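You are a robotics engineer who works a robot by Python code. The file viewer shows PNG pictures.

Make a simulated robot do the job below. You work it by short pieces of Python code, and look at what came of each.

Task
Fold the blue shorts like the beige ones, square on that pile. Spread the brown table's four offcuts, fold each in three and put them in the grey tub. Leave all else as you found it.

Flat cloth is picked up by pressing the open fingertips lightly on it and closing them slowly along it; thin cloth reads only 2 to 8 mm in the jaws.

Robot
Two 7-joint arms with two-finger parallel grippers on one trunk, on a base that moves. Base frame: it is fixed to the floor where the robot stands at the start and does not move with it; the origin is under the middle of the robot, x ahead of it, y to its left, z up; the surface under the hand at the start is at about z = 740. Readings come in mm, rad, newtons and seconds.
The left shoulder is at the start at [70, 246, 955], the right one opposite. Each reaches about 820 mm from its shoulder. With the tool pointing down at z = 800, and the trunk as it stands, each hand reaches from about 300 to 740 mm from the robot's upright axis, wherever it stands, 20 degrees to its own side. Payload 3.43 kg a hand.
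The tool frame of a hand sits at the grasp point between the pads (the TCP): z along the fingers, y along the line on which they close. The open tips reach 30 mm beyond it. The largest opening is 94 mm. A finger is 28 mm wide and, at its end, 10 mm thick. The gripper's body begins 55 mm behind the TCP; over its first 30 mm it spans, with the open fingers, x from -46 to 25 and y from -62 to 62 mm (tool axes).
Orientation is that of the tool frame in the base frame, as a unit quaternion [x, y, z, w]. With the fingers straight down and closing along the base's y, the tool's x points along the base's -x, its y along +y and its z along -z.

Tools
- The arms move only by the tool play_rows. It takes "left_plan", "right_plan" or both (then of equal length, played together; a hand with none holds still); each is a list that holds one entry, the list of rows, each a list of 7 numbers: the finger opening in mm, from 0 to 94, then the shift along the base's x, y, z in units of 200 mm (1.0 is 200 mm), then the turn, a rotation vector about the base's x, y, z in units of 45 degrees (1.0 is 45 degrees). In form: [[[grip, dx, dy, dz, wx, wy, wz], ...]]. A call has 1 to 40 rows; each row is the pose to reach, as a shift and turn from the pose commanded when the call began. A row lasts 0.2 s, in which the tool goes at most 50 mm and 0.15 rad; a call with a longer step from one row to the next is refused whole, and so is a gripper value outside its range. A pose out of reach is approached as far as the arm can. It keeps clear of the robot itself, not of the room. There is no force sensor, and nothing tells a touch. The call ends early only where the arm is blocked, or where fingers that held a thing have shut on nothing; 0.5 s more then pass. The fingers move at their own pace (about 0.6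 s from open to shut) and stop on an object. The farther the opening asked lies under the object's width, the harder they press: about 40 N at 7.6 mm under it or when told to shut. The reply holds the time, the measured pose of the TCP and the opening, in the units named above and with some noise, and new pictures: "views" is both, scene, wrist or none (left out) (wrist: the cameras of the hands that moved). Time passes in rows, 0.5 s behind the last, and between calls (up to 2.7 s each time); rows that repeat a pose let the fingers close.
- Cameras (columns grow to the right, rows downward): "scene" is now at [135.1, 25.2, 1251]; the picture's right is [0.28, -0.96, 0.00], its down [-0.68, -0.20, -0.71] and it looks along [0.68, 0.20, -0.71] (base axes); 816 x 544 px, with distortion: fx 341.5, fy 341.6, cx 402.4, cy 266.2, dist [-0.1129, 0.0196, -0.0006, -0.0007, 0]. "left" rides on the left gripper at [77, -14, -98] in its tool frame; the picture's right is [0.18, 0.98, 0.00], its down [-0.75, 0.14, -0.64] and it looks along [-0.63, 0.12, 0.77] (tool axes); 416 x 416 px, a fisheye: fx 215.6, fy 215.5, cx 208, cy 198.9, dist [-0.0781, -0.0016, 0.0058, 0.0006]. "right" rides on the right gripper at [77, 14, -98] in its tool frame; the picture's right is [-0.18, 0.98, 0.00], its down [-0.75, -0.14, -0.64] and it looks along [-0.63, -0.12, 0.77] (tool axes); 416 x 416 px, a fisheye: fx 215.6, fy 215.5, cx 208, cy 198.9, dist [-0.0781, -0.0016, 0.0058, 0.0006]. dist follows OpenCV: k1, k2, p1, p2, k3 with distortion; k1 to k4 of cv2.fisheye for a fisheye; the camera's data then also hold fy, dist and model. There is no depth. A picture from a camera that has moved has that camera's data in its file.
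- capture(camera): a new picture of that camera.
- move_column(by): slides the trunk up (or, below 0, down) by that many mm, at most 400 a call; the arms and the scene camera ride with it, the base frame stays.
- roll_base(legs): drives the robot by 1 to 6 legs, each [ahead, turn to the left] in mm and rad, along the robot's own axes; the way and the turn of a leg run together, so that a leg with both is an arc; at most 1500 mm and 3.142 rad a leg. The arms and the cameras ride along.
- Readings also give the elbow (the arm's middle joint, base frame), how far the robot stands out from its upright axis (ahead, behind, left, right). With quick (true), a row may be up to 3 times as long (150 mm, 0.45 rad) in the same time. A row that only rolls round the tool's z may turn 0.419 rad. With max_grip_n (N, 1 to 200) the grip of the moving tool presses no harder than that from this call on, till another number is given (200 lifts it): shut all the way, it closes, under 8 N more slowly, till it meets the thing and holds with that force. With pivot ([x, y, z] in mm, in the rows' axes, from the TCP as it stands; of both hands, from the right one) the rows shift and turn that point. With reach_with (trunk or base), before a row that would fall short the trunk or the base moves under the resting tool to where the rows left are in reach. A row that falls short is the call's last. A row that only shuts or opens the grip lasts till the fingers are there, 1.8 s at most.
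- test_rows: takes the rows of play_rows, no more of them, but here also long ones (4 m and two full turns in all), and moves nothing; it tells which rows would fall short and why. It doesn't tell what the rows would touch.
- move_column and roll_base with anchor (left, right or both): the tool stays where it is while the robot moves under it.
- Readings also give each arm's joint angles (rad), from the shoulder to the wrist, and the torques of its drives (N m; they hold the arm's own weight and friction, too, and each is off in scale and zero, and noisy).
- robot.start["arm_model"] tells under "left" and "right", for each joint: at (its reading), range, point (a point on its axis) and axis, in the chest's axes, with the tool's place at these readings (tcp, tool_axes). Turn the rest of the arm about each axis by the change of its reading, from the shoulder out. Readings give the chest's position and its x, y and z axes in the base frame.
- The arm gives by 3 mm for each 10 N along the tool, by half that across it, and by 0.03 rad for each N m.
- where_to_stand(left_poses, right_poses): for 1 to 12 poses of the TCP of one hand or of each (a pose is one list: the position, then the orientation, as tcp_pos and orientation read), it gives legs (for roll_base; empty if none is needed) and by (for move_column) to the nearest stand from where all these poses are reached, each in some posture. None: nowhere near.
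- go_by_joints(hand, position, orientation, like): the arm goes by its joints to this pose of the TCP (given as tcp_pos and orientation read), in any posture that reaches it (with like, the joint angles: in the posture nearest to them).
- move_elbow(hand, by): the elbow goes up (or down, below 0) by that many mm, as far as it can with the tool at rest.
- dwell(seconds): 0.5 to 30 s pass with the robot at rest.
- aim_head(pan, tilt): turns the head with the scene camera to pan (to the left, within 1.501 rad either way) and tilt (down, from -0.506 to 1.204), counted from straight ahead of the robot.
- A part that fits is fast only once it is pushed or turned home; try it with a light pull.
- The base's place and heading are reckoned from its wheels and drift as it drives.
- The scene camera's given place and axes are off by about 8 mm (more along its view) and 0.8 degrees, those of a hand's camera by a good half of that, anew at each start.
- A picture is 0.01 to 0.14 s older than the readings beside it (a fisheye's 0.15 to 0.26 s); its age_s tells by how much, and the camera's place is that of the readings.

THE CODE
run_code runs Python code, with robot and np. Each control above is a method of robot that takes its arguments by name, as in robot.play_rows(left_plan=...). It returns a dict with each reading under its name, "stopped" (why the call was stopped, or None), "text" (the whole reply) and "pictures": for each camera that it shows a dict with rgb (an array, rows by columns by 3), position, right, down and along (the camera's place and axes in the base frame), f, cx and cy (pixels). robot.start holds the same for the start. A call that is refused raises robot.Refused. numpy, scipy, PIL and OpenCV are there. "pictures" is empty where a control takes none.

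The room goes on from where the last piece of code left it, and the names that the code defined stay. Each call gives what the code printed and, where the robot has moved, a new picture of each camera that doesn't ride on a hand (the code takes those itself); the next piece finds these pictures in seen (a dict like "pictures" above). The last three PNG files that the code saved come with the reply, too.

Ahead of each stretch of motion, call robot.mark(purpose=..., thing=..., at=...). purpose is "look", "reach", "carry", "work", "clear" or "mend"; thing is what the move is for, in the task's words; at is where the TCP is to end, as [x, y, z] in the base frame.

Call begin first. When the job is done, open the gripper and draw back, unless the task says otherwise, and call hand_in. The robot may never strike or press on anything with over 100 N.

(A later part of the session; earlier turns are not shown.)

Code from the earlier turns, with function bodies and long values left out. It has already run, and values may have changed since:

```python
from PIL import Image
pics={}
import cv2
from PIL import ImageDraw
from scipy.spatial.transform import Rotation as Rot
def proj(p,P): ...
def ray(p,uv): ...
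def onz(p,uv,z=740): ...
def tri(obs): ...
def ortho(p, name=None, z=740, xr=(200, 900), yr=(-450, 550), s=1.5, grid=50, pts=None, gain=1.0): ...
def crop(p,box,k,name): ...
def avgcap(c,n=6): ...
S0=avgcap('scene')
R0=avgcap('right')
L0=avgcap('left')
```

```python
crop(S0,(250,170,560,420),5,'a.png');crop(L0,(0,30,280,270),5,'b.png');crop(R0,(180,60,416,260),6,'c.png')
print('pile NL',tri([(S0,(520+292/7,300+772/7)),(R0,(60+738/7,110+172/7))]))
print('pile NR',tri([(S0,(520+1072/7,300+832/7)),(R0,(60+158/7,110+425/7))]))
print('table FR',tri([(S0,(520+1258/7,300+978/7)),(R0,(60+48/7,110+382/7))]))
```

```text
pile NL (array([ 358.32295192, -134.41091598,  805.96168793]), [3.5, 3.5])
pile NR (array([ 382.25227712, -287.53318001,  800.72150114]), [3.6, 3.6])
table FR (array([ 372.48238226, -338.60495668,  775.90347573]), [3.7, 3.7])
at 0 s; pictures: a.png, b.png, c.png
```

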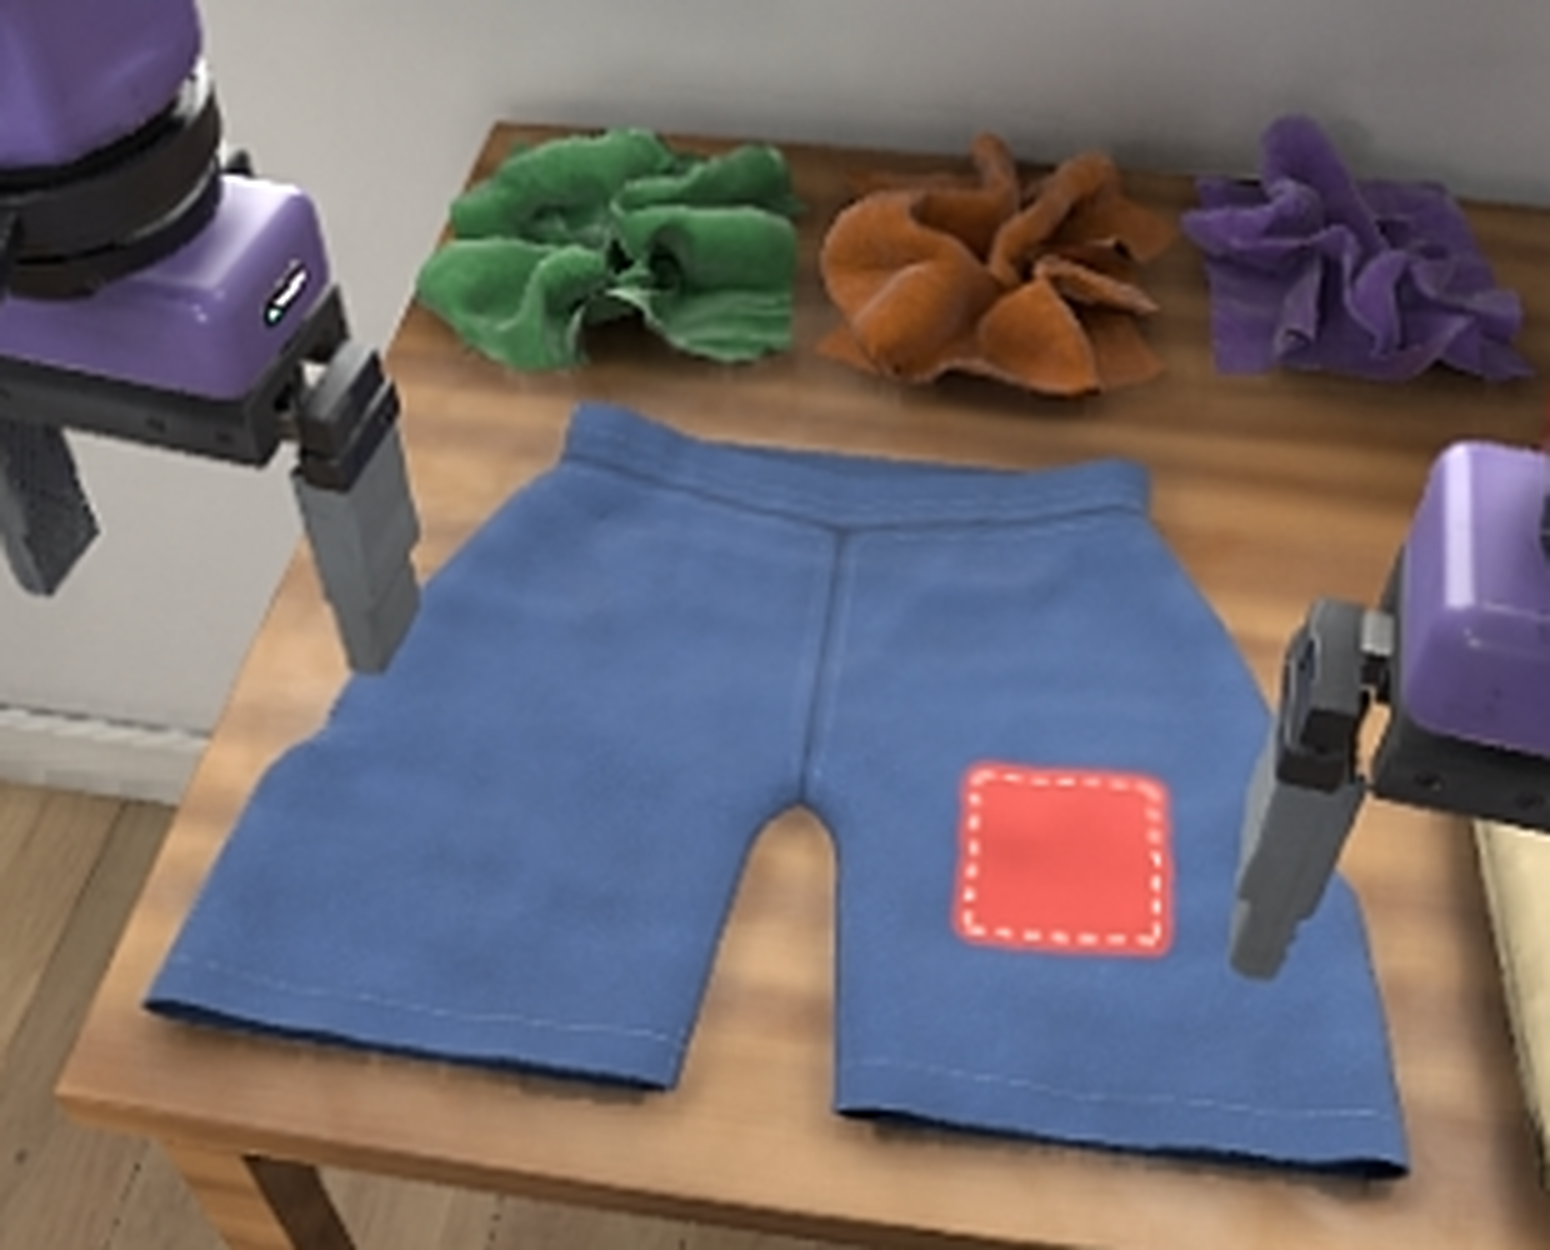

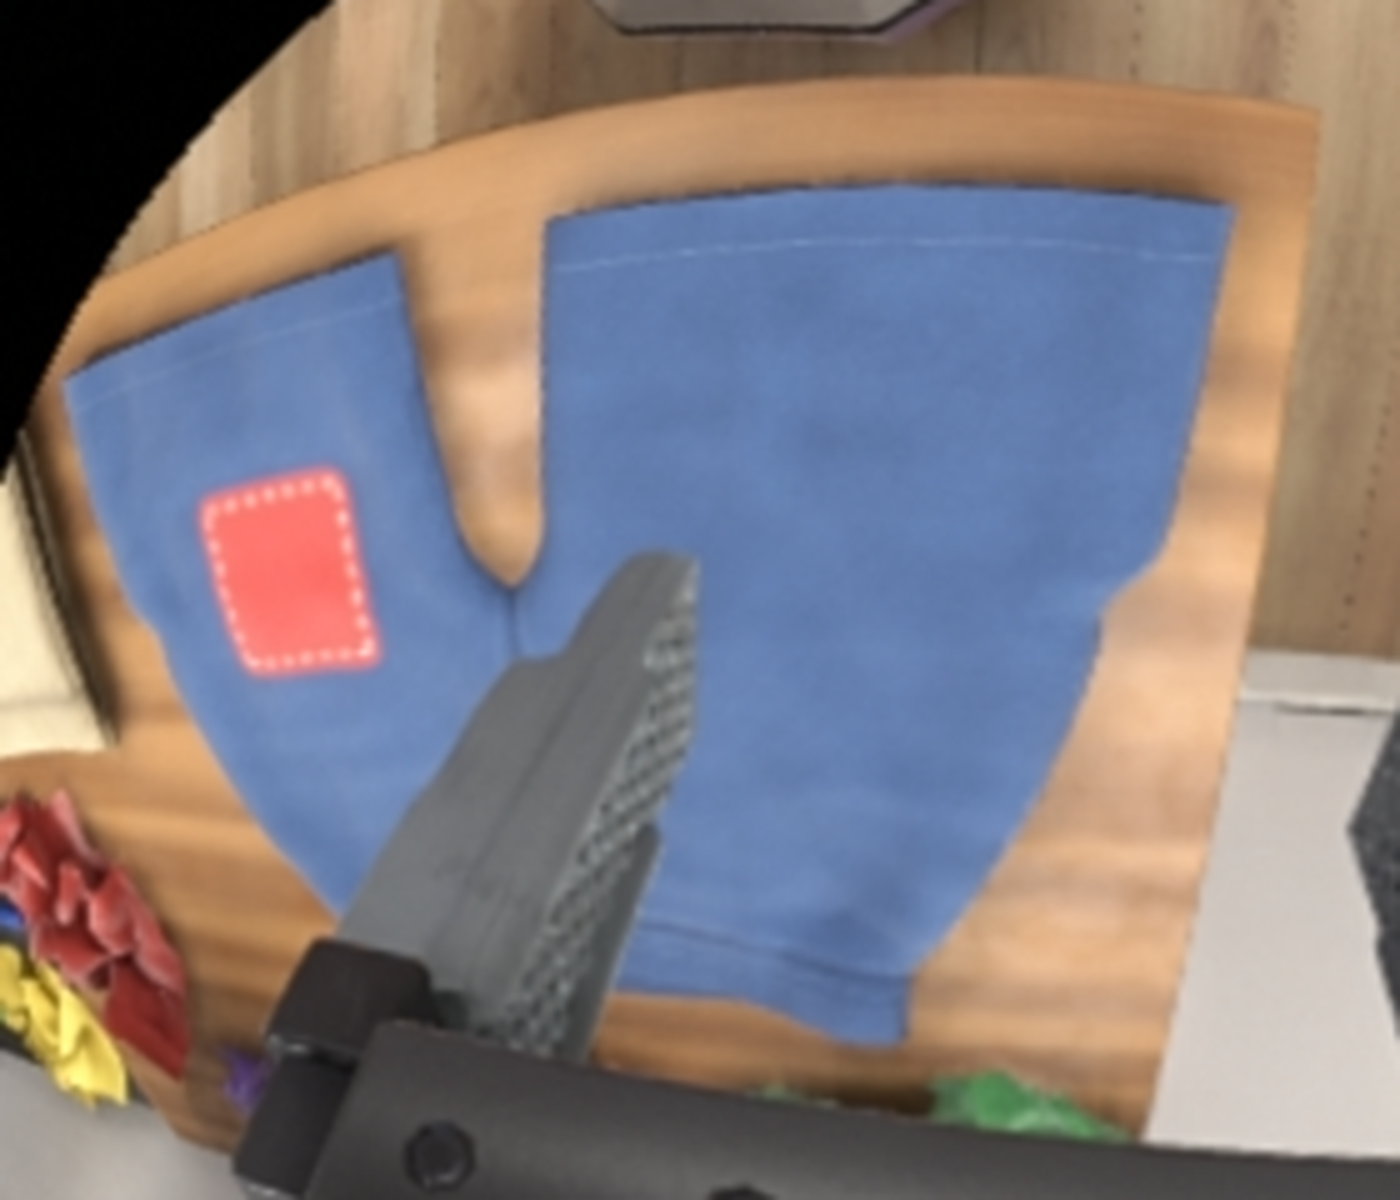

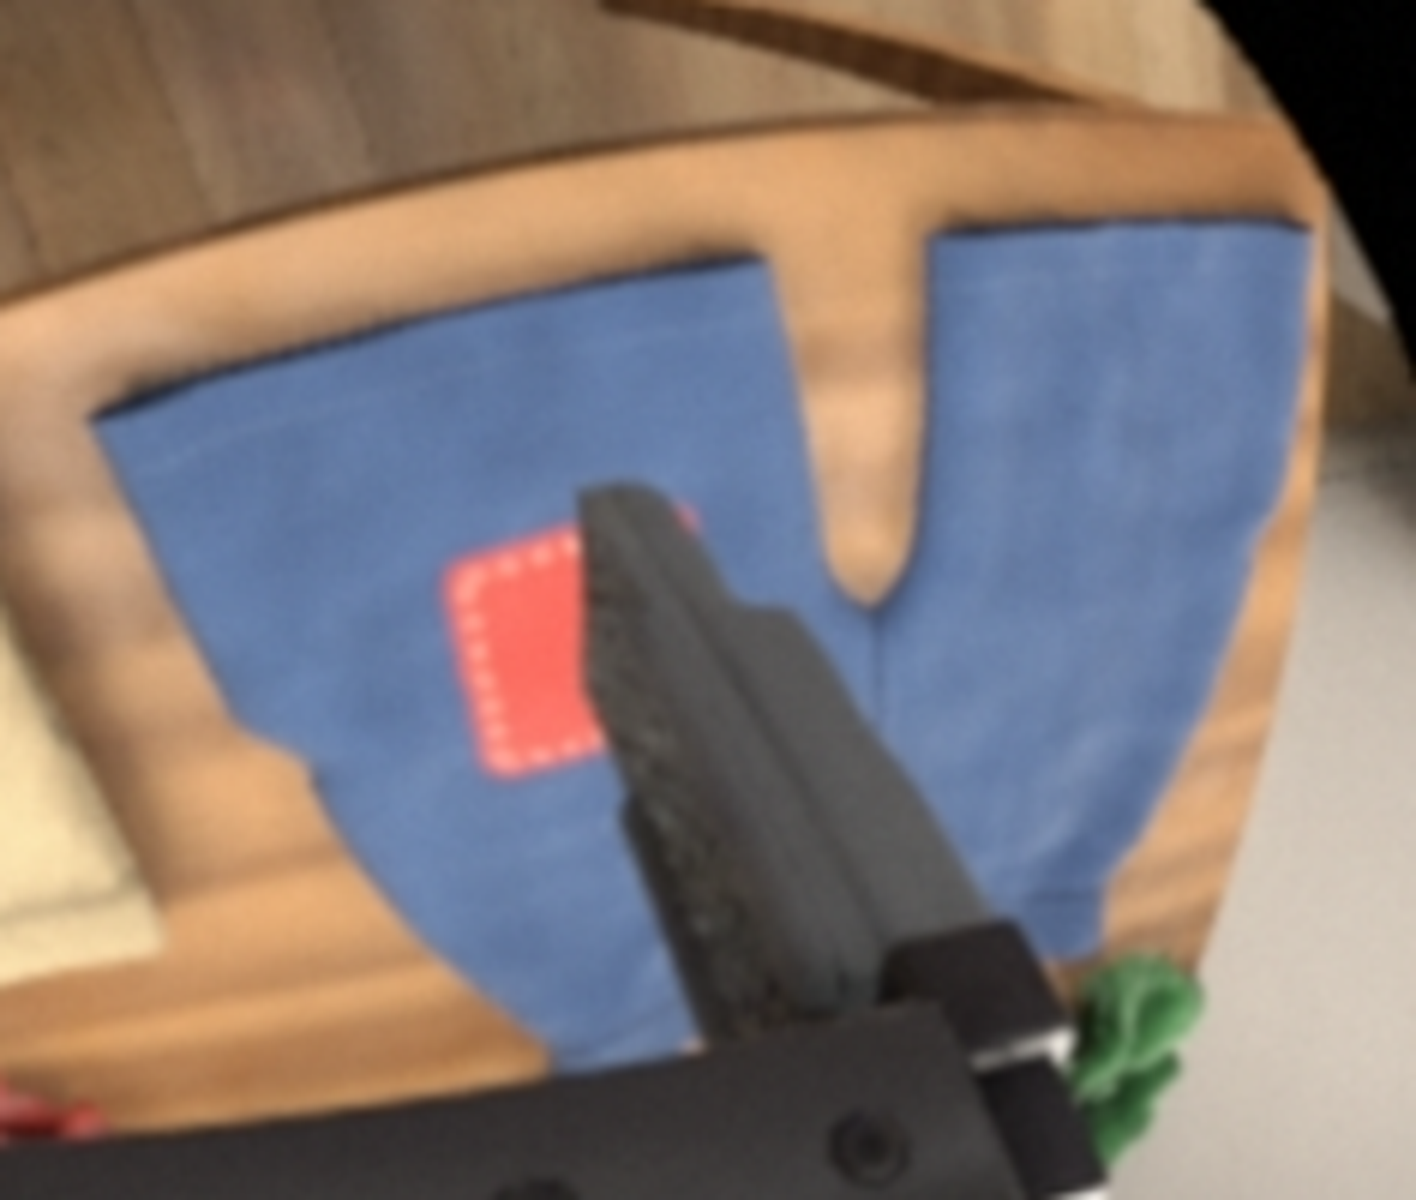

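```python
from scipy.optimize import least_squares
def cp(box,k,X): return (box[0]+X[0]/k-.5, box[1]+X[1]/k-.5)
CAL={'scene':np.zeros(6),'left':np.zeros(6),'right':np.zeros(6)}
def fix(p,c,cal=None):
    cal=CAL[c] if cal is None else cal
    q=dict(p); base=p.get('raw',p)
    A=np.stack([base['right'],base['down'],base['along']],1)
    U,_,Vt=np.linalg.svd(A);A=U@Vt
    q['raw']={k:base[k] for k in('position','right','down','along')}
    q['position']=base['position']+A@cal[:3]
    B=A@Rot.from_rotvec(cal[3:]).as_matrix()
    q['right'],q['down'],q['along']=B.T
    q['cam']=c
    return q
sa=lambda *X:cp((250,170),5,X); lb=lambda *X:cp((0,30),5,X); rc=lambda *X:cp((180,60),6,X)
sa0=lambda *X:cp((520,300),7,X); rb0=lambda *X:cp((60,110),7,X)
OBS={ # name:(prior z or None, [(pic,cam,uv)])
'tFL':('T',[(S0,'scene',sa(57,1090)),(L0,'left',lb(1320,107))]),
'tFR':('T',[(S0,'scene',sa0(1258,978)),(R0,'right',rb0(48,382))]),
'hLo':('C',[(S0,'scene',sa(143,1003)),(L0,'left',lb(1237,207)),(R0,'right',rc(1313,230))]),
'hLi':('C',[(S0,'scene',sa(676,1088)),(L0,'left',lb(547,217)),(R0,'right',rc(928,236))]),
'cr':('C',[(S0,'scene',sa(800,806)),(L0,'left',lb(513,588)),(R0,'right',rc(872,608))]),
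'hRi':('C',[(S0,'scene',sa(835,1107)),(L0,'left',lb(398,250)),(R0,'right',rc(768,258))]),
'hRo':('C',[(S0,'scene',sa(1410,1172)),(L0,'left',lb(63,378)),(R0,'right',rc(90,418))]),
'pBL':('C',[(S0,'scene',sa(968,935)),(L0,'left',lb(333,480))]),
'pTL':('C',[(S0,'scene',sa(975,775)),(L0,'left',lb(370,655))]),
'pBR':('C',[(S0,'scene',sa(1158,943)),(L0,'left',lb(208,510)),(R0,'right',rc(458,575))]),
'pTR':('C',[(S0,'scene',sa(1160,790)),(L0,'left',lb(252,665)),(R0,'right',rc(503,760))]),
'wL':(None,[(S0,'scene',sa(578,405)),(L0,'left',lb(903,1040)),(R0,'right',rc(1100,950))]),
'wLs':(None,[(S0,'scene',sa(562,462)),(L0,'left',lb(915,970)),(R0,'right',rc(1106,890))]),
'pNL':(None,[(S0,'scene',sa0(292,772)),(R0,'right',rb0(738,172))]),
'pNR':(None,[(S0,'scene',sa0(1072,832)),(R0,'right',rb0(158,425))]),
'pFL':(None,[(L0,'left',lb(110,745)),(R0,'right',rb0(1033,757))]),
}
KNOWN=[(S0,'scene',sa(370,668),[389.1,256.5-52,893.3]),(S0,'scene',sa(42,591),[389.1,256.5+52,893.3]),(S0,'scene',sa(1255,975),[348.1,-84.5+52,913.6])]
def BA(OBS,KNOWN,zprior=(740,5)):
    names=list(OBS); cams=['scene','left','right']
    X0=[onz(OBS[n][1][0][0],OBS[n][1][0][2],745)[0] for n in names]
    def res(v):
        cal={c:v[6*i:6*i+6]*np.array([1,1,1,.001,.001,.001]) for i,c in enumerate(cams)}; zt=v[18]; X=v[19:].reshape(-1,3); r=[]
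        for n,x in zip(names,X):
            t,ob=OBS[n]
            for p,c,uv in ob: r+=list((proj(fix(p,c,cal[c]),x)-uv)/0.7)
            if t=='T': r.append((x[2]-zt)/0.5)
            if t=='C': r.append((x[2]-zt-5)/2.5)
        for p,c,uv,x in KNOWN: r+=list((proj(fix(p,c,cal[c]),x)-uv)/1.2)
        for c in cams:
            s=1 if c=='scene' else .55
            r+=list(cal[c][:3]/(np.array([4,4,7])*s))+list(cal[c][3:]/(0.009*s))
        r.append((zt-zprior[0])/zprior[1])
        return np.array(r)
    o=least_squares(res,np.r_[np.zeros(18),740,np.ravel(X0)])
    v=o.x
    for i,c in enumerate(cams): CAL[c]=v[6*i:6*i+6]*np.array([1,1,1,.001,.001,.001]); print(c,v[6*i:6*i+6].round(1))
    print('zt',v[18],'rms',np.sqrt(np.mean(o.fun**2)))
    return dict(zip(names,v[19:].reshape(-1,3)))
PT=BA(OBS,KNOWN)
for n in PT: print(n,PT[n].round(1))
S=fix(S0,'scene')
for p,c,uv,x in KNOWN: print(proj(S,x)-uv)
print('BL',onz(S,sa(497,121)))
```

```text
scene [ 6.  -4.1 -2.9 -0.9  2.9 14.8]
left [-3.4  3.9  9.  -8.1 -2.9 -0.6]
right [ 2.2  5.7  3.9 -4.5 -2.1 -3.3]
zt 744.8737902072494 rms 0.7415933390634548
tFL [301.  305.9 744.9]
tFR [ 388.9 -370.5  744.9]
hLo [334.8 290.8 750.9]
hLi [356.5 115.1 748.6]
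cr [472.6 104.8 747.5]
hRi [363.5  65.  748.6]
hRo [ 386.6 -110.1  751.6]
pBL [436.2  37.2 749.2]
pTL [499.5  46.8 751.2]
pBR [446.2 -25.2 751. ]
pTR [509.2 -16.6 750.7]
wL [633.3 246.  764.2]
wLs [610.3 246.8 751. ]
pNL [ 376.6 -147.6  774.2]
pNR [ 406.8 -324.9  758.9]
pFL [ 553.1 -122.8  761.4]
[ 0.82574387 -0.82058113]
[ 1.47133796 -0.83080736]
[ 0.18927749 -2.47988933]
BL [[861.20701315 379.76723959 740.        ]]
at 0 s; pictures: none, as the robot has not moved
```

```python
AM=robot.start['arm_model']
ST=dict(robot.start)
def fk(h,q,full=False):
    m=AM[h]; R=np.eye(3); t=np.zeros(3); pts=[];axs=[]
    for i in range(7):
        a=np.array(m['axis'][i]);a=a/np.linalg.norm(a);p=np.array(m['point'][i])
        pts.append(R@p+t);axs.append(R@a)
        Ri=Rot.from_rotvec(a*(q[i]-m['at'][i])).as_matrix()
        t=t+R@(p-Ri@p);R=R@Ri
    P=R@np.array(m['tcp'])+t; T=R@np.array(m['tool_axes']).T
    return (P,T,np.array(pts),np.array(axs)) if full else (P,T)
def ik(h,P,T,q0,it=60):
    lo,hi=np.array(AM[h]['range']).T; q=np.array(q0,float)
    for k in range(it):
        p,R,pts,axs=fk(h,q,True)
        e=np.r_[(P-p)/300,Rot.from_matrix(T@R.T).as_rotvec()]
        if np.linalg.norm(e)<1e-3: break
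        J=np.r_[np.cross(axs,p-pts).T/300,axs.T]
        dq=J.T@np.linalg.solve(J@J.T+2e-3*np.eye(6),e)
        dq*=min(1,.3/np.abs(dq).max())
        q=np.clip(q+dq,lo+.02,hi-.02)
    return q,np.linalg.norm(e[:3])*300,np.linalg.norm(e[3:])
for h in AM:
    p,T,pts,axs=fk(h,AM[h]['at'],True); print(h,np.linalg.norm(pts[3]-pts[1]),np.linalg.norm(pts[5]-pts[3]),np.linalg.norm(p-pts[5]))
    best=0
    for q3 in np.linspace(0.03,1,50):
        q=np.array(AM[h]['at']);q[3]=q3;pts=fk(h,q,True)[2];best=max(best,np.linalg.norm(pts[5]-pts[1]))
    print(best)
TH=np.arctan2(87.9,676.4); TO=np.array([301,306,0.]); TR=Rot.from_rotvec([0,0,TH]).as_matrix()
def t2b(v): return TO+TR@np.array(v,float)
def b2t(v): return (np.array(v,float)-TO)@TR
for n in PT: print(n,b2t(PT[n]).round(0))
print('BL',b2t(onz(S,sa(497,121),744)))
# shelf/tub: points on the wall plane
def ona(p,uv,a):
    d=ray(p,uv)[0]@TR; c=b2t(p['position']); return c+d*(a-c[0])/d[0]
sc=lambda *X:cp((470,30),4,X)
for aw in (565,590,620):
    q=ona(S,sc(40,192),aw); print(aw,'shelf back L',q.round(),'front L',b2t(onz(S,sc(55,358),q[2])[0]).round(),'front R',b2t(onz(S,sc(988,450),q[2])[0]).round())
print('skirting',[b2t(onz(S,u,0)[0]).round() for u in [(135,308),(285,331)]])
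print('sill',[ona(S,u,590).round() for u in [(137,75),(438,72)]])
```

```text
left 291.0328160190875 335.71632370202076 190.00005263157166
626.7486493089215
right 291.05245231744743 335.77048708902333 190.00021052619917
626.82254567081
tFL [  0.  -0. 745.]
tFR [   0. -682.  745.]
hLo [ 32. -19. 751.]
hLi [  30. -196.  749.]
cr [ 144. -222.  747.]
hRi [  31. -247.  749.]
hRo [  31. -424.  752.]
pBL [  99. -284.  749.]
pTL [ 163. -283.  751.]
pBR [ 101. -347.  751.]
pTR [ 165. -347.  751.]
wL [ 322. -102.  764.]
wLs [299. -99. 751.]
pNL [  16. -460.  774.]
pNR [  24. -639.  759.]
pFL [ 195. -458.  761.]
BL [[559.12000116  -1.08679051 744.        ]]
565 shelf back L [ 565. -310. 1051.] front L [ 338. -309. 1051.] front R [ 342. -682. 1051.]
590 shelf back L [ 590. -311. 1044.] front L [ 356. -311. 1044.] front R [ 360. -695. 1044.]
620 shelf back L [ 620. -313. 1036.] front L [ 377. -313. 1036.] front R [ 381. -712. 1036.]
skirting [array([ 563., 1203.,    0.]), array([563., 386.,   0.])]
sill [array([ 590.,  537., 1050.]), array([ 590., -223., 1051.])]
at 0 s; pictures: none, as the robot has not moved
```

```python
def toolR(q): return Rot.from_quat(q).as_matrix()
def planeview(p,O,ex,ey,w,h,s=8):
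    U,V=np.meshgrid(np.arange(w[0],w[1],1/s),np.arange(h[0],h[1],1/s))
    uv=proj(p,O+U[...,None]*ex+V[...,None]*ey).astype(np.float32)
    im=Image.fromarray(cv2.remap(p['rgb'],uv[...,0],uv[...,1],cv2.INTER_CUBIC)); d=ImageDraw.Draw(im,'RGBA')
    for u in range(w[0],w[1],10): d.line([((u-w[0])*s,0),((u-w[0])*s,im.height)],fill=(255,255,0,70)); d.text(((u-w[0])*s+2,2),str(u),fill='yellow')
    for v in range(h[0],h[1],10): d.line([(0,(v-h[0])*s),(im.width,(v-h[0])*s)],fill=(255,255,0,70)); d.text((2,(v-h[0])*s+2),str(v),fill='yellow')
    return im
T=toolR(ST['left_orientation']);P=np.array(ST['left_tcp_pos'])
ims=[planeview(L0,P+T[:,1]*sg*47,T[:,0],T[:,2],(-40,40),(-50,50)) for sg in(1,-1)]
W=Image.new('RGB',(1280,800));W.paste(ims[0],(0,0));W.paste(ims[1],(640,0));W.save('a.png')
crop(S0,(200,180,350,320),8,'b.png');crop(S0,(480,240,670,400),7,'c.png')
```

```text
at 0 s; pictures: a.png, b.png, c.png
```

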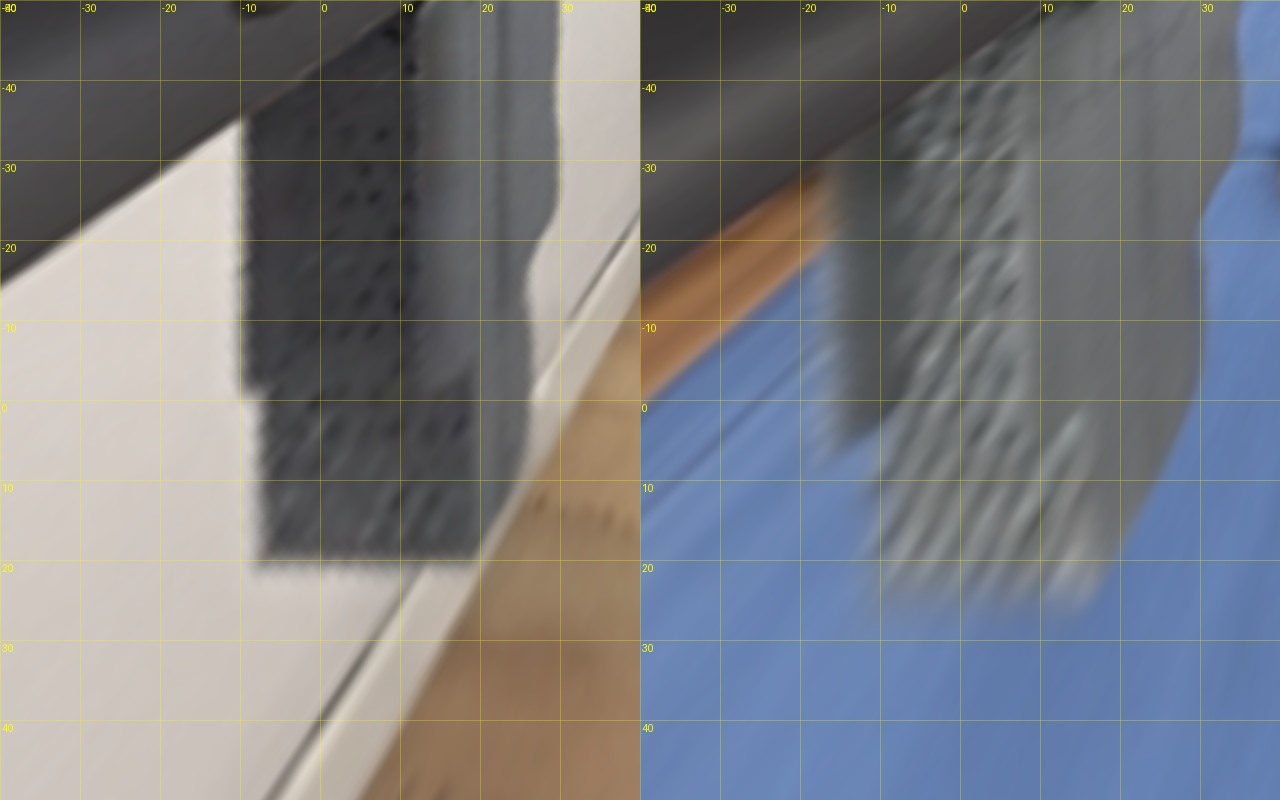

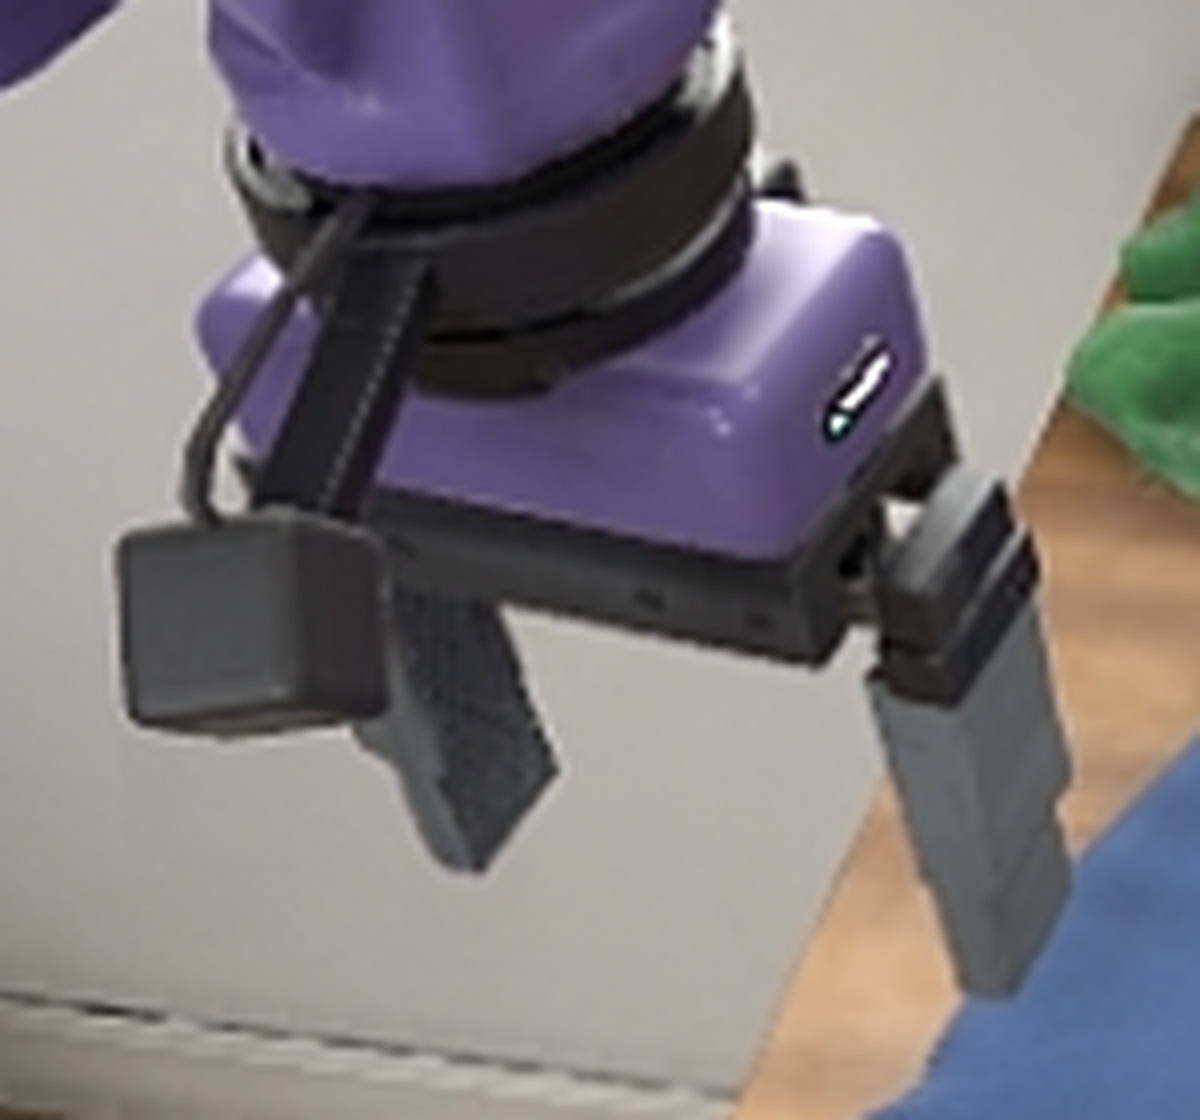

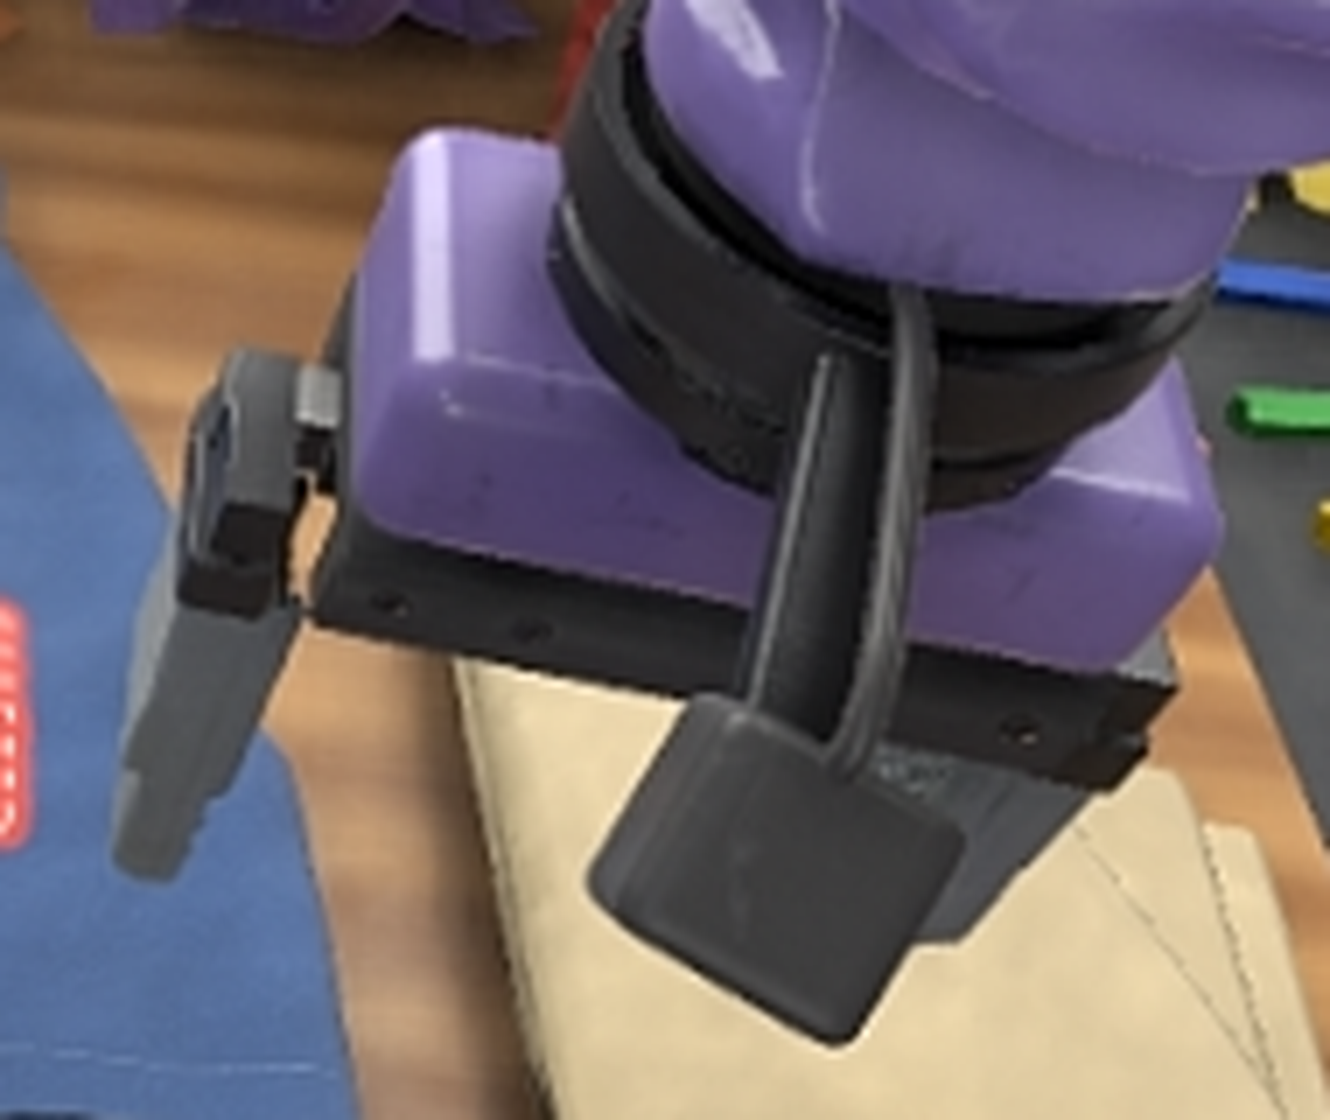

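```python
crop(L0,(100,125,320,225),7,'a.png');crop(R0,(100,125,320,225),7,'b.png')
a=Image.open('a.png');b=Image.open('b.png');b=Image.fromarray(np.clip(np.array(b)*1.6,0,255).astype(np.uint8))
W=Image.new('RGB',(1540,1400));W.paste(a,(0,0));W.paste(b,(0,700));W.save('c.png')
import os; os.remove('a.png');os.remove('b.png')
for h,p in(('left',L0),('right',R0)):
    T=toolR(ST[h+'_orientation']);P=np.array(ST[h+'_tcp_pos'])
    for sy in(-47,47):
        for sx in(14,-14): print(h,sx,sy,((proj(fix(p,h),P+T@[sx,sy,30])+.5-[100,125])*7).round())
```

```text
left 14 -47 [306.  40.]
left -14 -47 [297. 297.]
left 14 47 [1297.  211.]
left -14 47 [1203.  436.]
right 14 -47 [256. 203.]
right -14 -47 [344. 422.]
right 14 47 [1211.   42.]
right -14 47 [1220.  290.]
at 0 s; pictures: c.png
```

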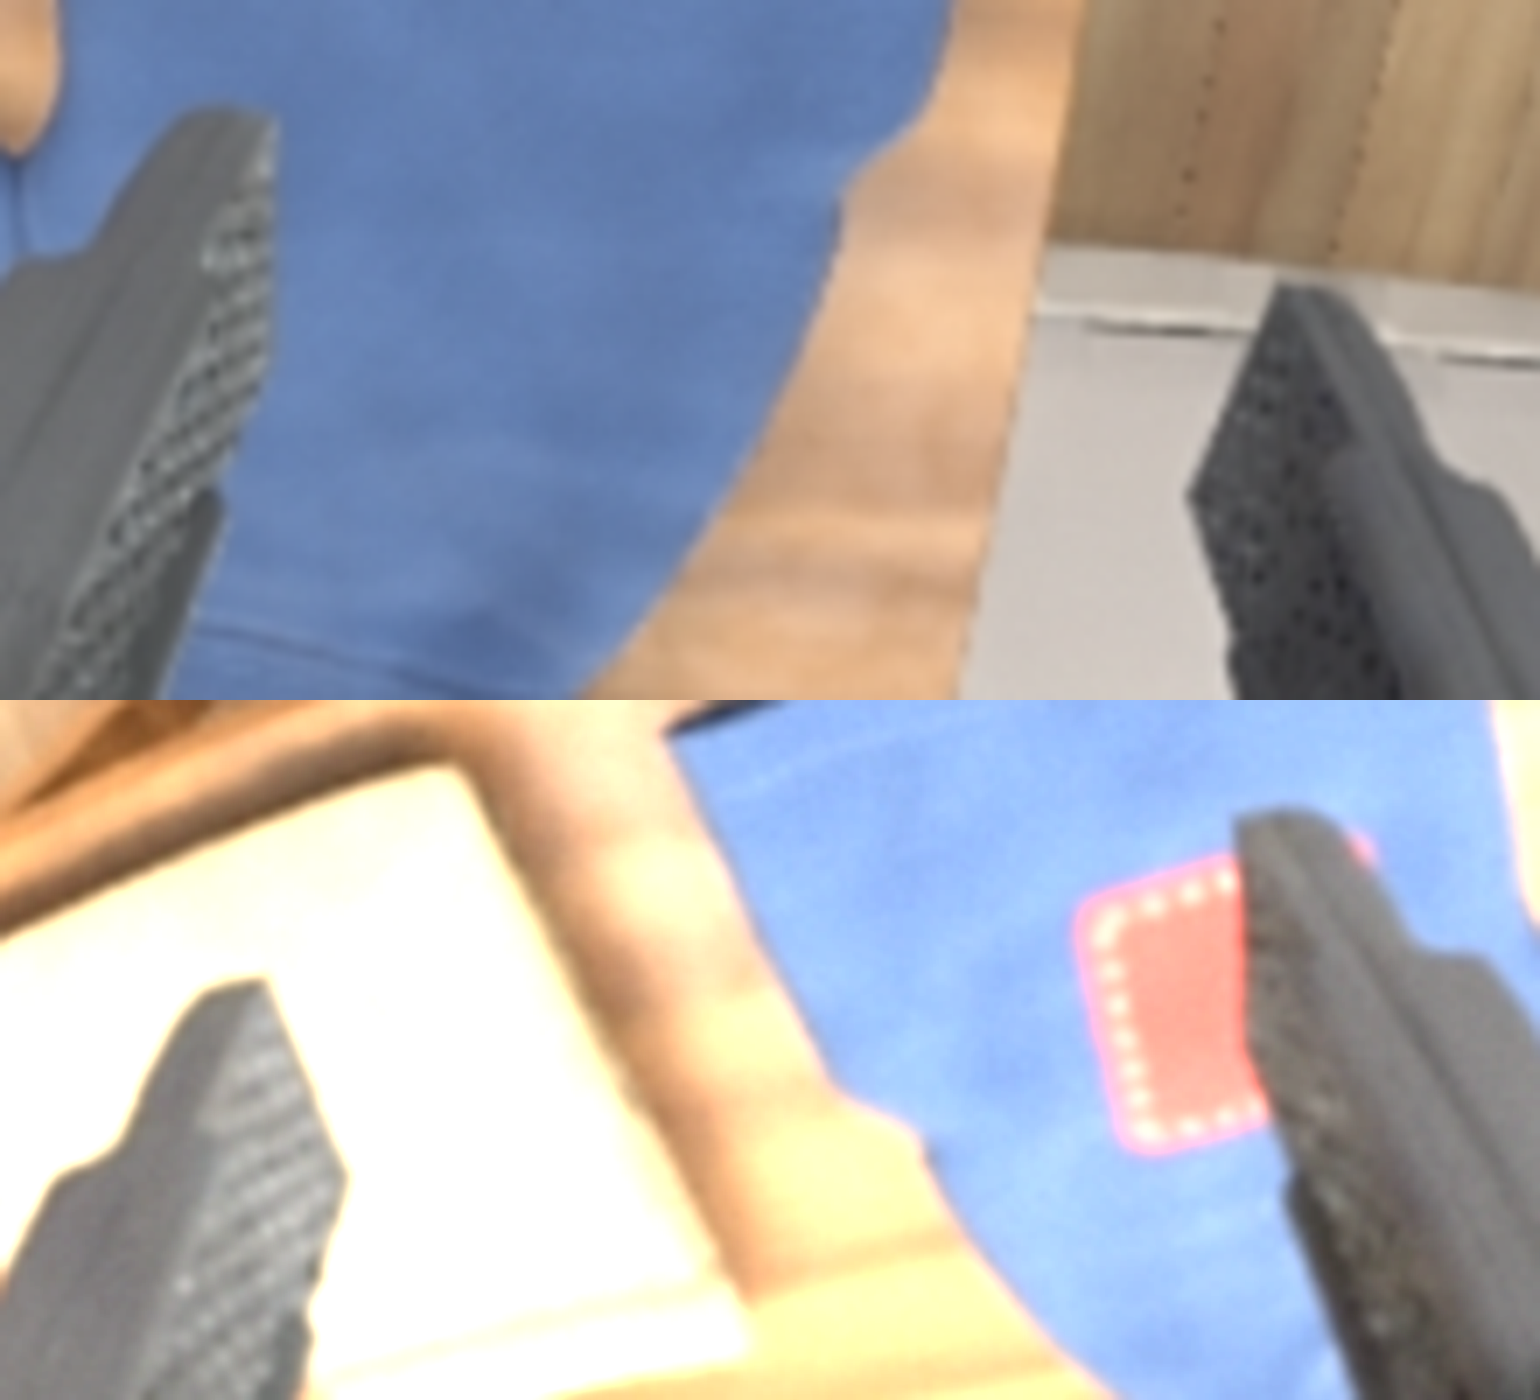

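```python
wc=lambda *X:cp((100,125),7,X)
def HP(h): return (np.array(ST[h+'_tcp_pos']),toolR(ST[h+'_orientation']))
PL,PR=HP('left'),HP('right')
TIPS=[(L0,'left',wc(279,118),PL,1,-47),(L0,'left',wc(265,385),PL,-1,-47),(L0,'left',wc(1280,283),PL,1,47),(L0,'left',wc(1188,497),PL,-1,47),
(R0,'right',wc(266,277),PR,1,-47),(R0,'right',wc(349,473),PR,-1,-47),(R0,'right',wc(1234,118),PR,1,47),(R0,'right',wc(1245,350),PR,-1,47),
(S0,'scene',cp((200,180),8,(480,875)),PL,1,47),(S0,'scene',cp((200,180),8,(559,772)),PL,-1,47),(S0,'scene',cp((200,180),8,(962,992)),PL,1,-47),(S0,'scene',cp((480,240),7,(172,880)),PR,1,47)]
def BA(OBS,TIPS,zprior=(740,5)):
    names=list(OBS); cams=['scene','left','right']
    X0=[onz(OBS[n][1][0][0],OBS[n][1][0][2],745)[0] for n in names]
    sc_=np.array([1,1,1,.001,.001,.001])
    def res(v):
        cal={c:v[6*i:6*i+6]*sc_ for i,c in enumerate(cams)}; zt,tl,tw=v[18:21]; X=v[21:].reshape(-1,3); r=[]
        for n,x in zip(names,X):
            t,ob=OBS[n]
            for p,c,uv in ob: r+=list((proj(fix(p,c,cal[c]),x)-uv)/0.7)
            if t=='T': r.append((x[2]-zt)/0.5)
            if t=='C': r.append((x[2]-zt-5)/2.5)
        for p,c,uv,(P,T),sx,y in TIPS: r+=list((proj(fix(p,c,cal[c]),P+T@[sx*tw,y,tl])-uv)/1.0)
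        for c in cams:
            s=1 if c=='scene' else .55
            r+=list(cal[c][:3]/(np.array([4,4,7])*s))+list(cal[c][3:]/(0.009*s))
        r.append((zt-zprior[0])/zprior[1])
        return np.array(r)
    o=least_squares(res,np.r_[np.zeros(18),740,25,14,np.ravel(X0)])
    v=o.x
    for i,c in enumerate(cams): CAL[c]=v[6*i:6*i+6]*sc_; print(c,v[6*i:6*i+6].round(1))
    print('zt,tl,tw',v[18:21],'rms',np.sqrt(np.mean(o.fun**2)))
    return dict(zip(names,v[21:].reshape(-1,3)))
PT=BA(OBS,TIPS)
for n in PT: print(n,PT[n].round(1),b2t(PT[n]).round(0))
```

```text
scene [ 4.5  1.5 -9.9  0.6  1.7 14.6]
left [-1.6 -0.3  6.4 -5.   0.2  1.4]
right [ 0.6  2.5  1.5  1.8 -3.1 -4.7]
zt,tl,tw [741.02875205  25.71594283  13.49549334] rms 0.6059715662028372
tFL [294.4 308.6 741.1] [ -6.   3. 741.]
tFR [ 383.6 -374.4  741. ] [  -6. -685.  741.]
hLo [328.7 293.3 747.2] [ 26. -16. 747.]
hLi [350.7 115.9 745. ] [  25. -195.  745.]
cr [467.8 105.5 743.6] [ 140. -220.  744.]
hRi [357.8  65.3 744.9] [  25. -246.  745.]
hRo [ 381.4 -111.6  747.4] [  26. -424.  747.]
pBL [431.1  37.3 745.2] [  94. -283.  745.]
pTL [495.   47.1 747.3] [ 159. -282.  747.]
pBR [441.4 -25.7 746.9] [  96. -347.  747.]
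pTR [504.8 -17.  746.5] [ 160. -347.  747.]
wL [630.2 248.1 759.9] [ 319. -100.  760.]
wLs [607.  248.9 746.7] [296. -96. 747.]
pNL [ 373.5 -151.1  765.3] [  13. -463.  765.]
pNR [ 402.7 -329.9  753.1] [  19. -644.  753.]
pFL [ 549.4 -124.   756.8] [ 191. -458.  757.]
at 0 s; pictures: none, as the robot has not moved
```

```python
TH=np.arctan2(89.2,683); TO=np.array([294.4,308.6,0.]); TR=Rot.from_rotvec([0,0,TH]).as_matrix()
for n in PT: print(n,b2t(PT[n]).round(0),end='; ')
print()
def segd(p0,p1,q0,q1):
    t=np.linspace(0,1,12)[:,None];A=p0+(p1-p0)*t;B=q0+(q1-q0)*t
    return np.linalg.norm(A[:,None]-B[None],axis=2).min()
def elbows(S_,W,side,phis):
    d=np.linalg.norm(W-S_); 
    if d>622: return None
    u=(W-S_)/d; al=(291**2-336**2+d*d)/(2*d); r=np.sqrt(291**2-al**2)
    up=np.array([0,0,1.]);up=up-u*(u@up);up/=np.linalg.norm(up); out=np.cross(up,u)*side
    return [S_+u*al+r*(up*np.cos(f)+out*np.sin(f)) for f in phis]
def evalst(hd,fw,dz,pl,pr):
    Rz=Rot.from_rotvec([0,0,hd]).as_matrix(); c=Rz@[fw,0,0]+[0,0,955+dz]
    SL=c+Rz@[70,246,0];SR=c+Rz@[70,-246,0]
    WL=pl+[0,0,190];WR=pr+[0,0,190]
    EL=elbows(SL,WL,1,np.radians([20,50,80]));ER=elbows(SR,WR,-1,np.radians([20,50,80]))
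    if EL is None or ER is None: return -1
    best=0
    for el in EL:
        for er in ER:
            A=[(SL,el),(el,WL),(WL,pl)];B=[(SR,er),(er,WR),(WR,pr)]
            best=max(best,min(segd(*x,*y) for x in A for y in B))
    return best
hem=[t2b([60,-40,767]),t2b([60,-400,775])];wa=[t2b([305,-120,767]),t2b([305,-320,775])]
for opt in 'AB':
    out=[]
    for hd in range(-40,50,10):
        for fw in (0,50,100):
            for dz in (0,100,200,280):
                v=min(evalst(np.radians(hd),fw,dz,*( (w,h) if opt=='A' else (h,w))) for h,w in zip(hem,wa))
                out.append((round(v),hd,fw,dz))
    print(opt,sorted(out)[::-1][:14])
```

```text
tFL [ -0.  -0. 741.]; tFR [   0. -689.  741.]; hLo [ 32. -20. 747.]; hLi [  31. -198.  745.]; cr [ 146. -224.  744.]; hRi [  31. -250.  745.]; hRo [  32. -428.  747.]; pBL [ 100. -287.  745.]; pTL [ 165. -285.  747.]; pBR [ 102. -350.  747.]; pTR [ 166. -350.  747.]; wL [ 325. -103.  760.]; wLs [ 302. -100.  747.]; pNL [  19. -466.  765.]; pNR [  25. -647.  753.]; pFL [ 197. -462.  757.]; 
A [(222, 0, 100, 280), (210, 0, 100, 200), (193, 0, 50, 200), (182, 0, 100, 100), (178, 10, 100, 200), (173, 0, 50, 100), (169, -10, 50, 100), (166, 10, 100, 100), (152, -10, 100, 100), (147, 0, 0, 100), (145, 10, 50, 100), (141, 10, 100, 0), (140, 0, 50, 0), (138, 0, 100, 0)]
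B [(240, 30, 100, 280), (224, 30, 50, 280), (219, 30, 100, 200), (218, 20, 100, 280), (217, 30, 50, 200), (212, 20, 100, 200), (203, 40, 50, 200), (183, 40, 100, 200), (183, 30, 50, 100), (183, 20, 100, 100), (179, 20, 50, 100), (179, 10, 100, 100), (177, 40, 0, 100), (174, 30, 0, 100)]
at 0 s; pictures: none, as the robot has not moved
```

```python
def upd(r):
    global ST
    for k,v in r.items():
        if k not in('pictures','text'): ST[k]=v
    if r.get('stopped'): print('STOPPED:',r['stopped'])
    return r
robot.mark(purpose='reach',thing='blue shorts',at=[459,256,1093])
r=upd(robot.move_column(by=170))
r=upd(robot.roll_base(legs=[[70,0]]))
r=upd(robot.aim_head(pan=0.08,tilt=0.98))
print(r['text'])
def cap(c,n=4): return fix(avgcap(c,n),c)
S1=cap('scene');L1=cap('left');R1=cap('right')
def orthoT(p,name=None,z=741,ar=(-40,600),br=(-760,60),s=1.8,grid=50,pts=None,gain=1.0):
    H=int((ar[1]-ar[0])*s);W=int((br[1]-br[0])*s)
    xs=ar[1]-(np.arange(H)+.5)/s; ys=br[1]-(np.arange(W)+.5)/s
    Xg,Yg=np.meshgrid(xs,ys,indexing='ij')
    uv=proj(p,np.stack([Xg,Yg,np.full_like(Xg,z)],-1)@TR.T+TO).astype(np.float32)
    o=cv2.remap(p['rgb'],uv[...,0],uv[...,1],cv2.INTER_CUBIC)
    if gain!=1: o=np.clip(o.astype(float)*gain,0,255).astype(np.uint8)
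    im=Image.fromarray(o)
    d=ImageDraw.Draw(im,'RGBA')
    if grid:
        for x in range(int(np.ceil(ar[0]/grid))*grid,int(ar[1])+1,grid):
            r=(ar[1]-x)*s; d.line([(0,r),(W,r)],fill=(255,255,255,50)); d.text((2,r-13),str(x),fill=(255,255,0,255),font_size=13)
        for y in range(int(np.ceil(br[0]/grid))*grid,int(br[1])+1,grid):
            c=(br[1]-y)*s; d.line([(c,0),(c,H)],fill=(255,255,255,50)); d.text((c+2,2),str(y),fill=(255,255,0,255),font_size=13)
    if pts is not None:
        for q in pts:
            r=(ar[1]-q[0])*s;c=(br[1]-q[1])*s; d.ellipse([c-3,r-3,c+3,r+3],outline=(255,0,255))
    if name: im.save(name)
    return im
orthoT(S1,'a.png');orthoT(R1,'b.png',gain=1.1)
```

```text
clock: 5.5
left_tcp_pos: [460.7, 256.1, 1093.4]
left_orientation: [0.001, 1.0, 0.0, 0.0]
left_grip_width: 94.0
left_joint angles: [2.831, 1.026, 0.682, 2.129, 1.573, 1.873, -2.918]
left_joint torques: [9.7, -5.55, 6.03, -4.16, -0.02, 0.01, 0.01]
left_elbow: [215.0, 484.0, 1275.9]
right_tcp_pos: [419.2, -84.6, 1113.5]
right_orientation: [0.0, 1.0, 0.0, 0.001]
right_grip_width: 94.0
right_joint angles: [2.625, 0.599, 1.096, 2.086, -0.232, -1.676, 1.702]
right_joint torques: [11.08, -0.81, 4.02, -4.66, -0.04, 0.05, -0.06]
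right_elbow: [278.0, -388.0, 1339.0]
trunk travel left (down, up): [-705.0, 135.0]
robot x, y, heading: [73.2, -0.9, -0.002]
stands out: [440.0, 270.0, 560.0, 460.0]
chest position: [71.2, 0.4, 1124.8]
chest axes: [[1.0, -0.0016, 0.0], [0.0016, 1.0, -0.0001], [0.0, 0.0001, 1.0]]
head pan, tilt: [0.079, 0.977]
at 6 s; pictures: scene, a.png, b.png
```

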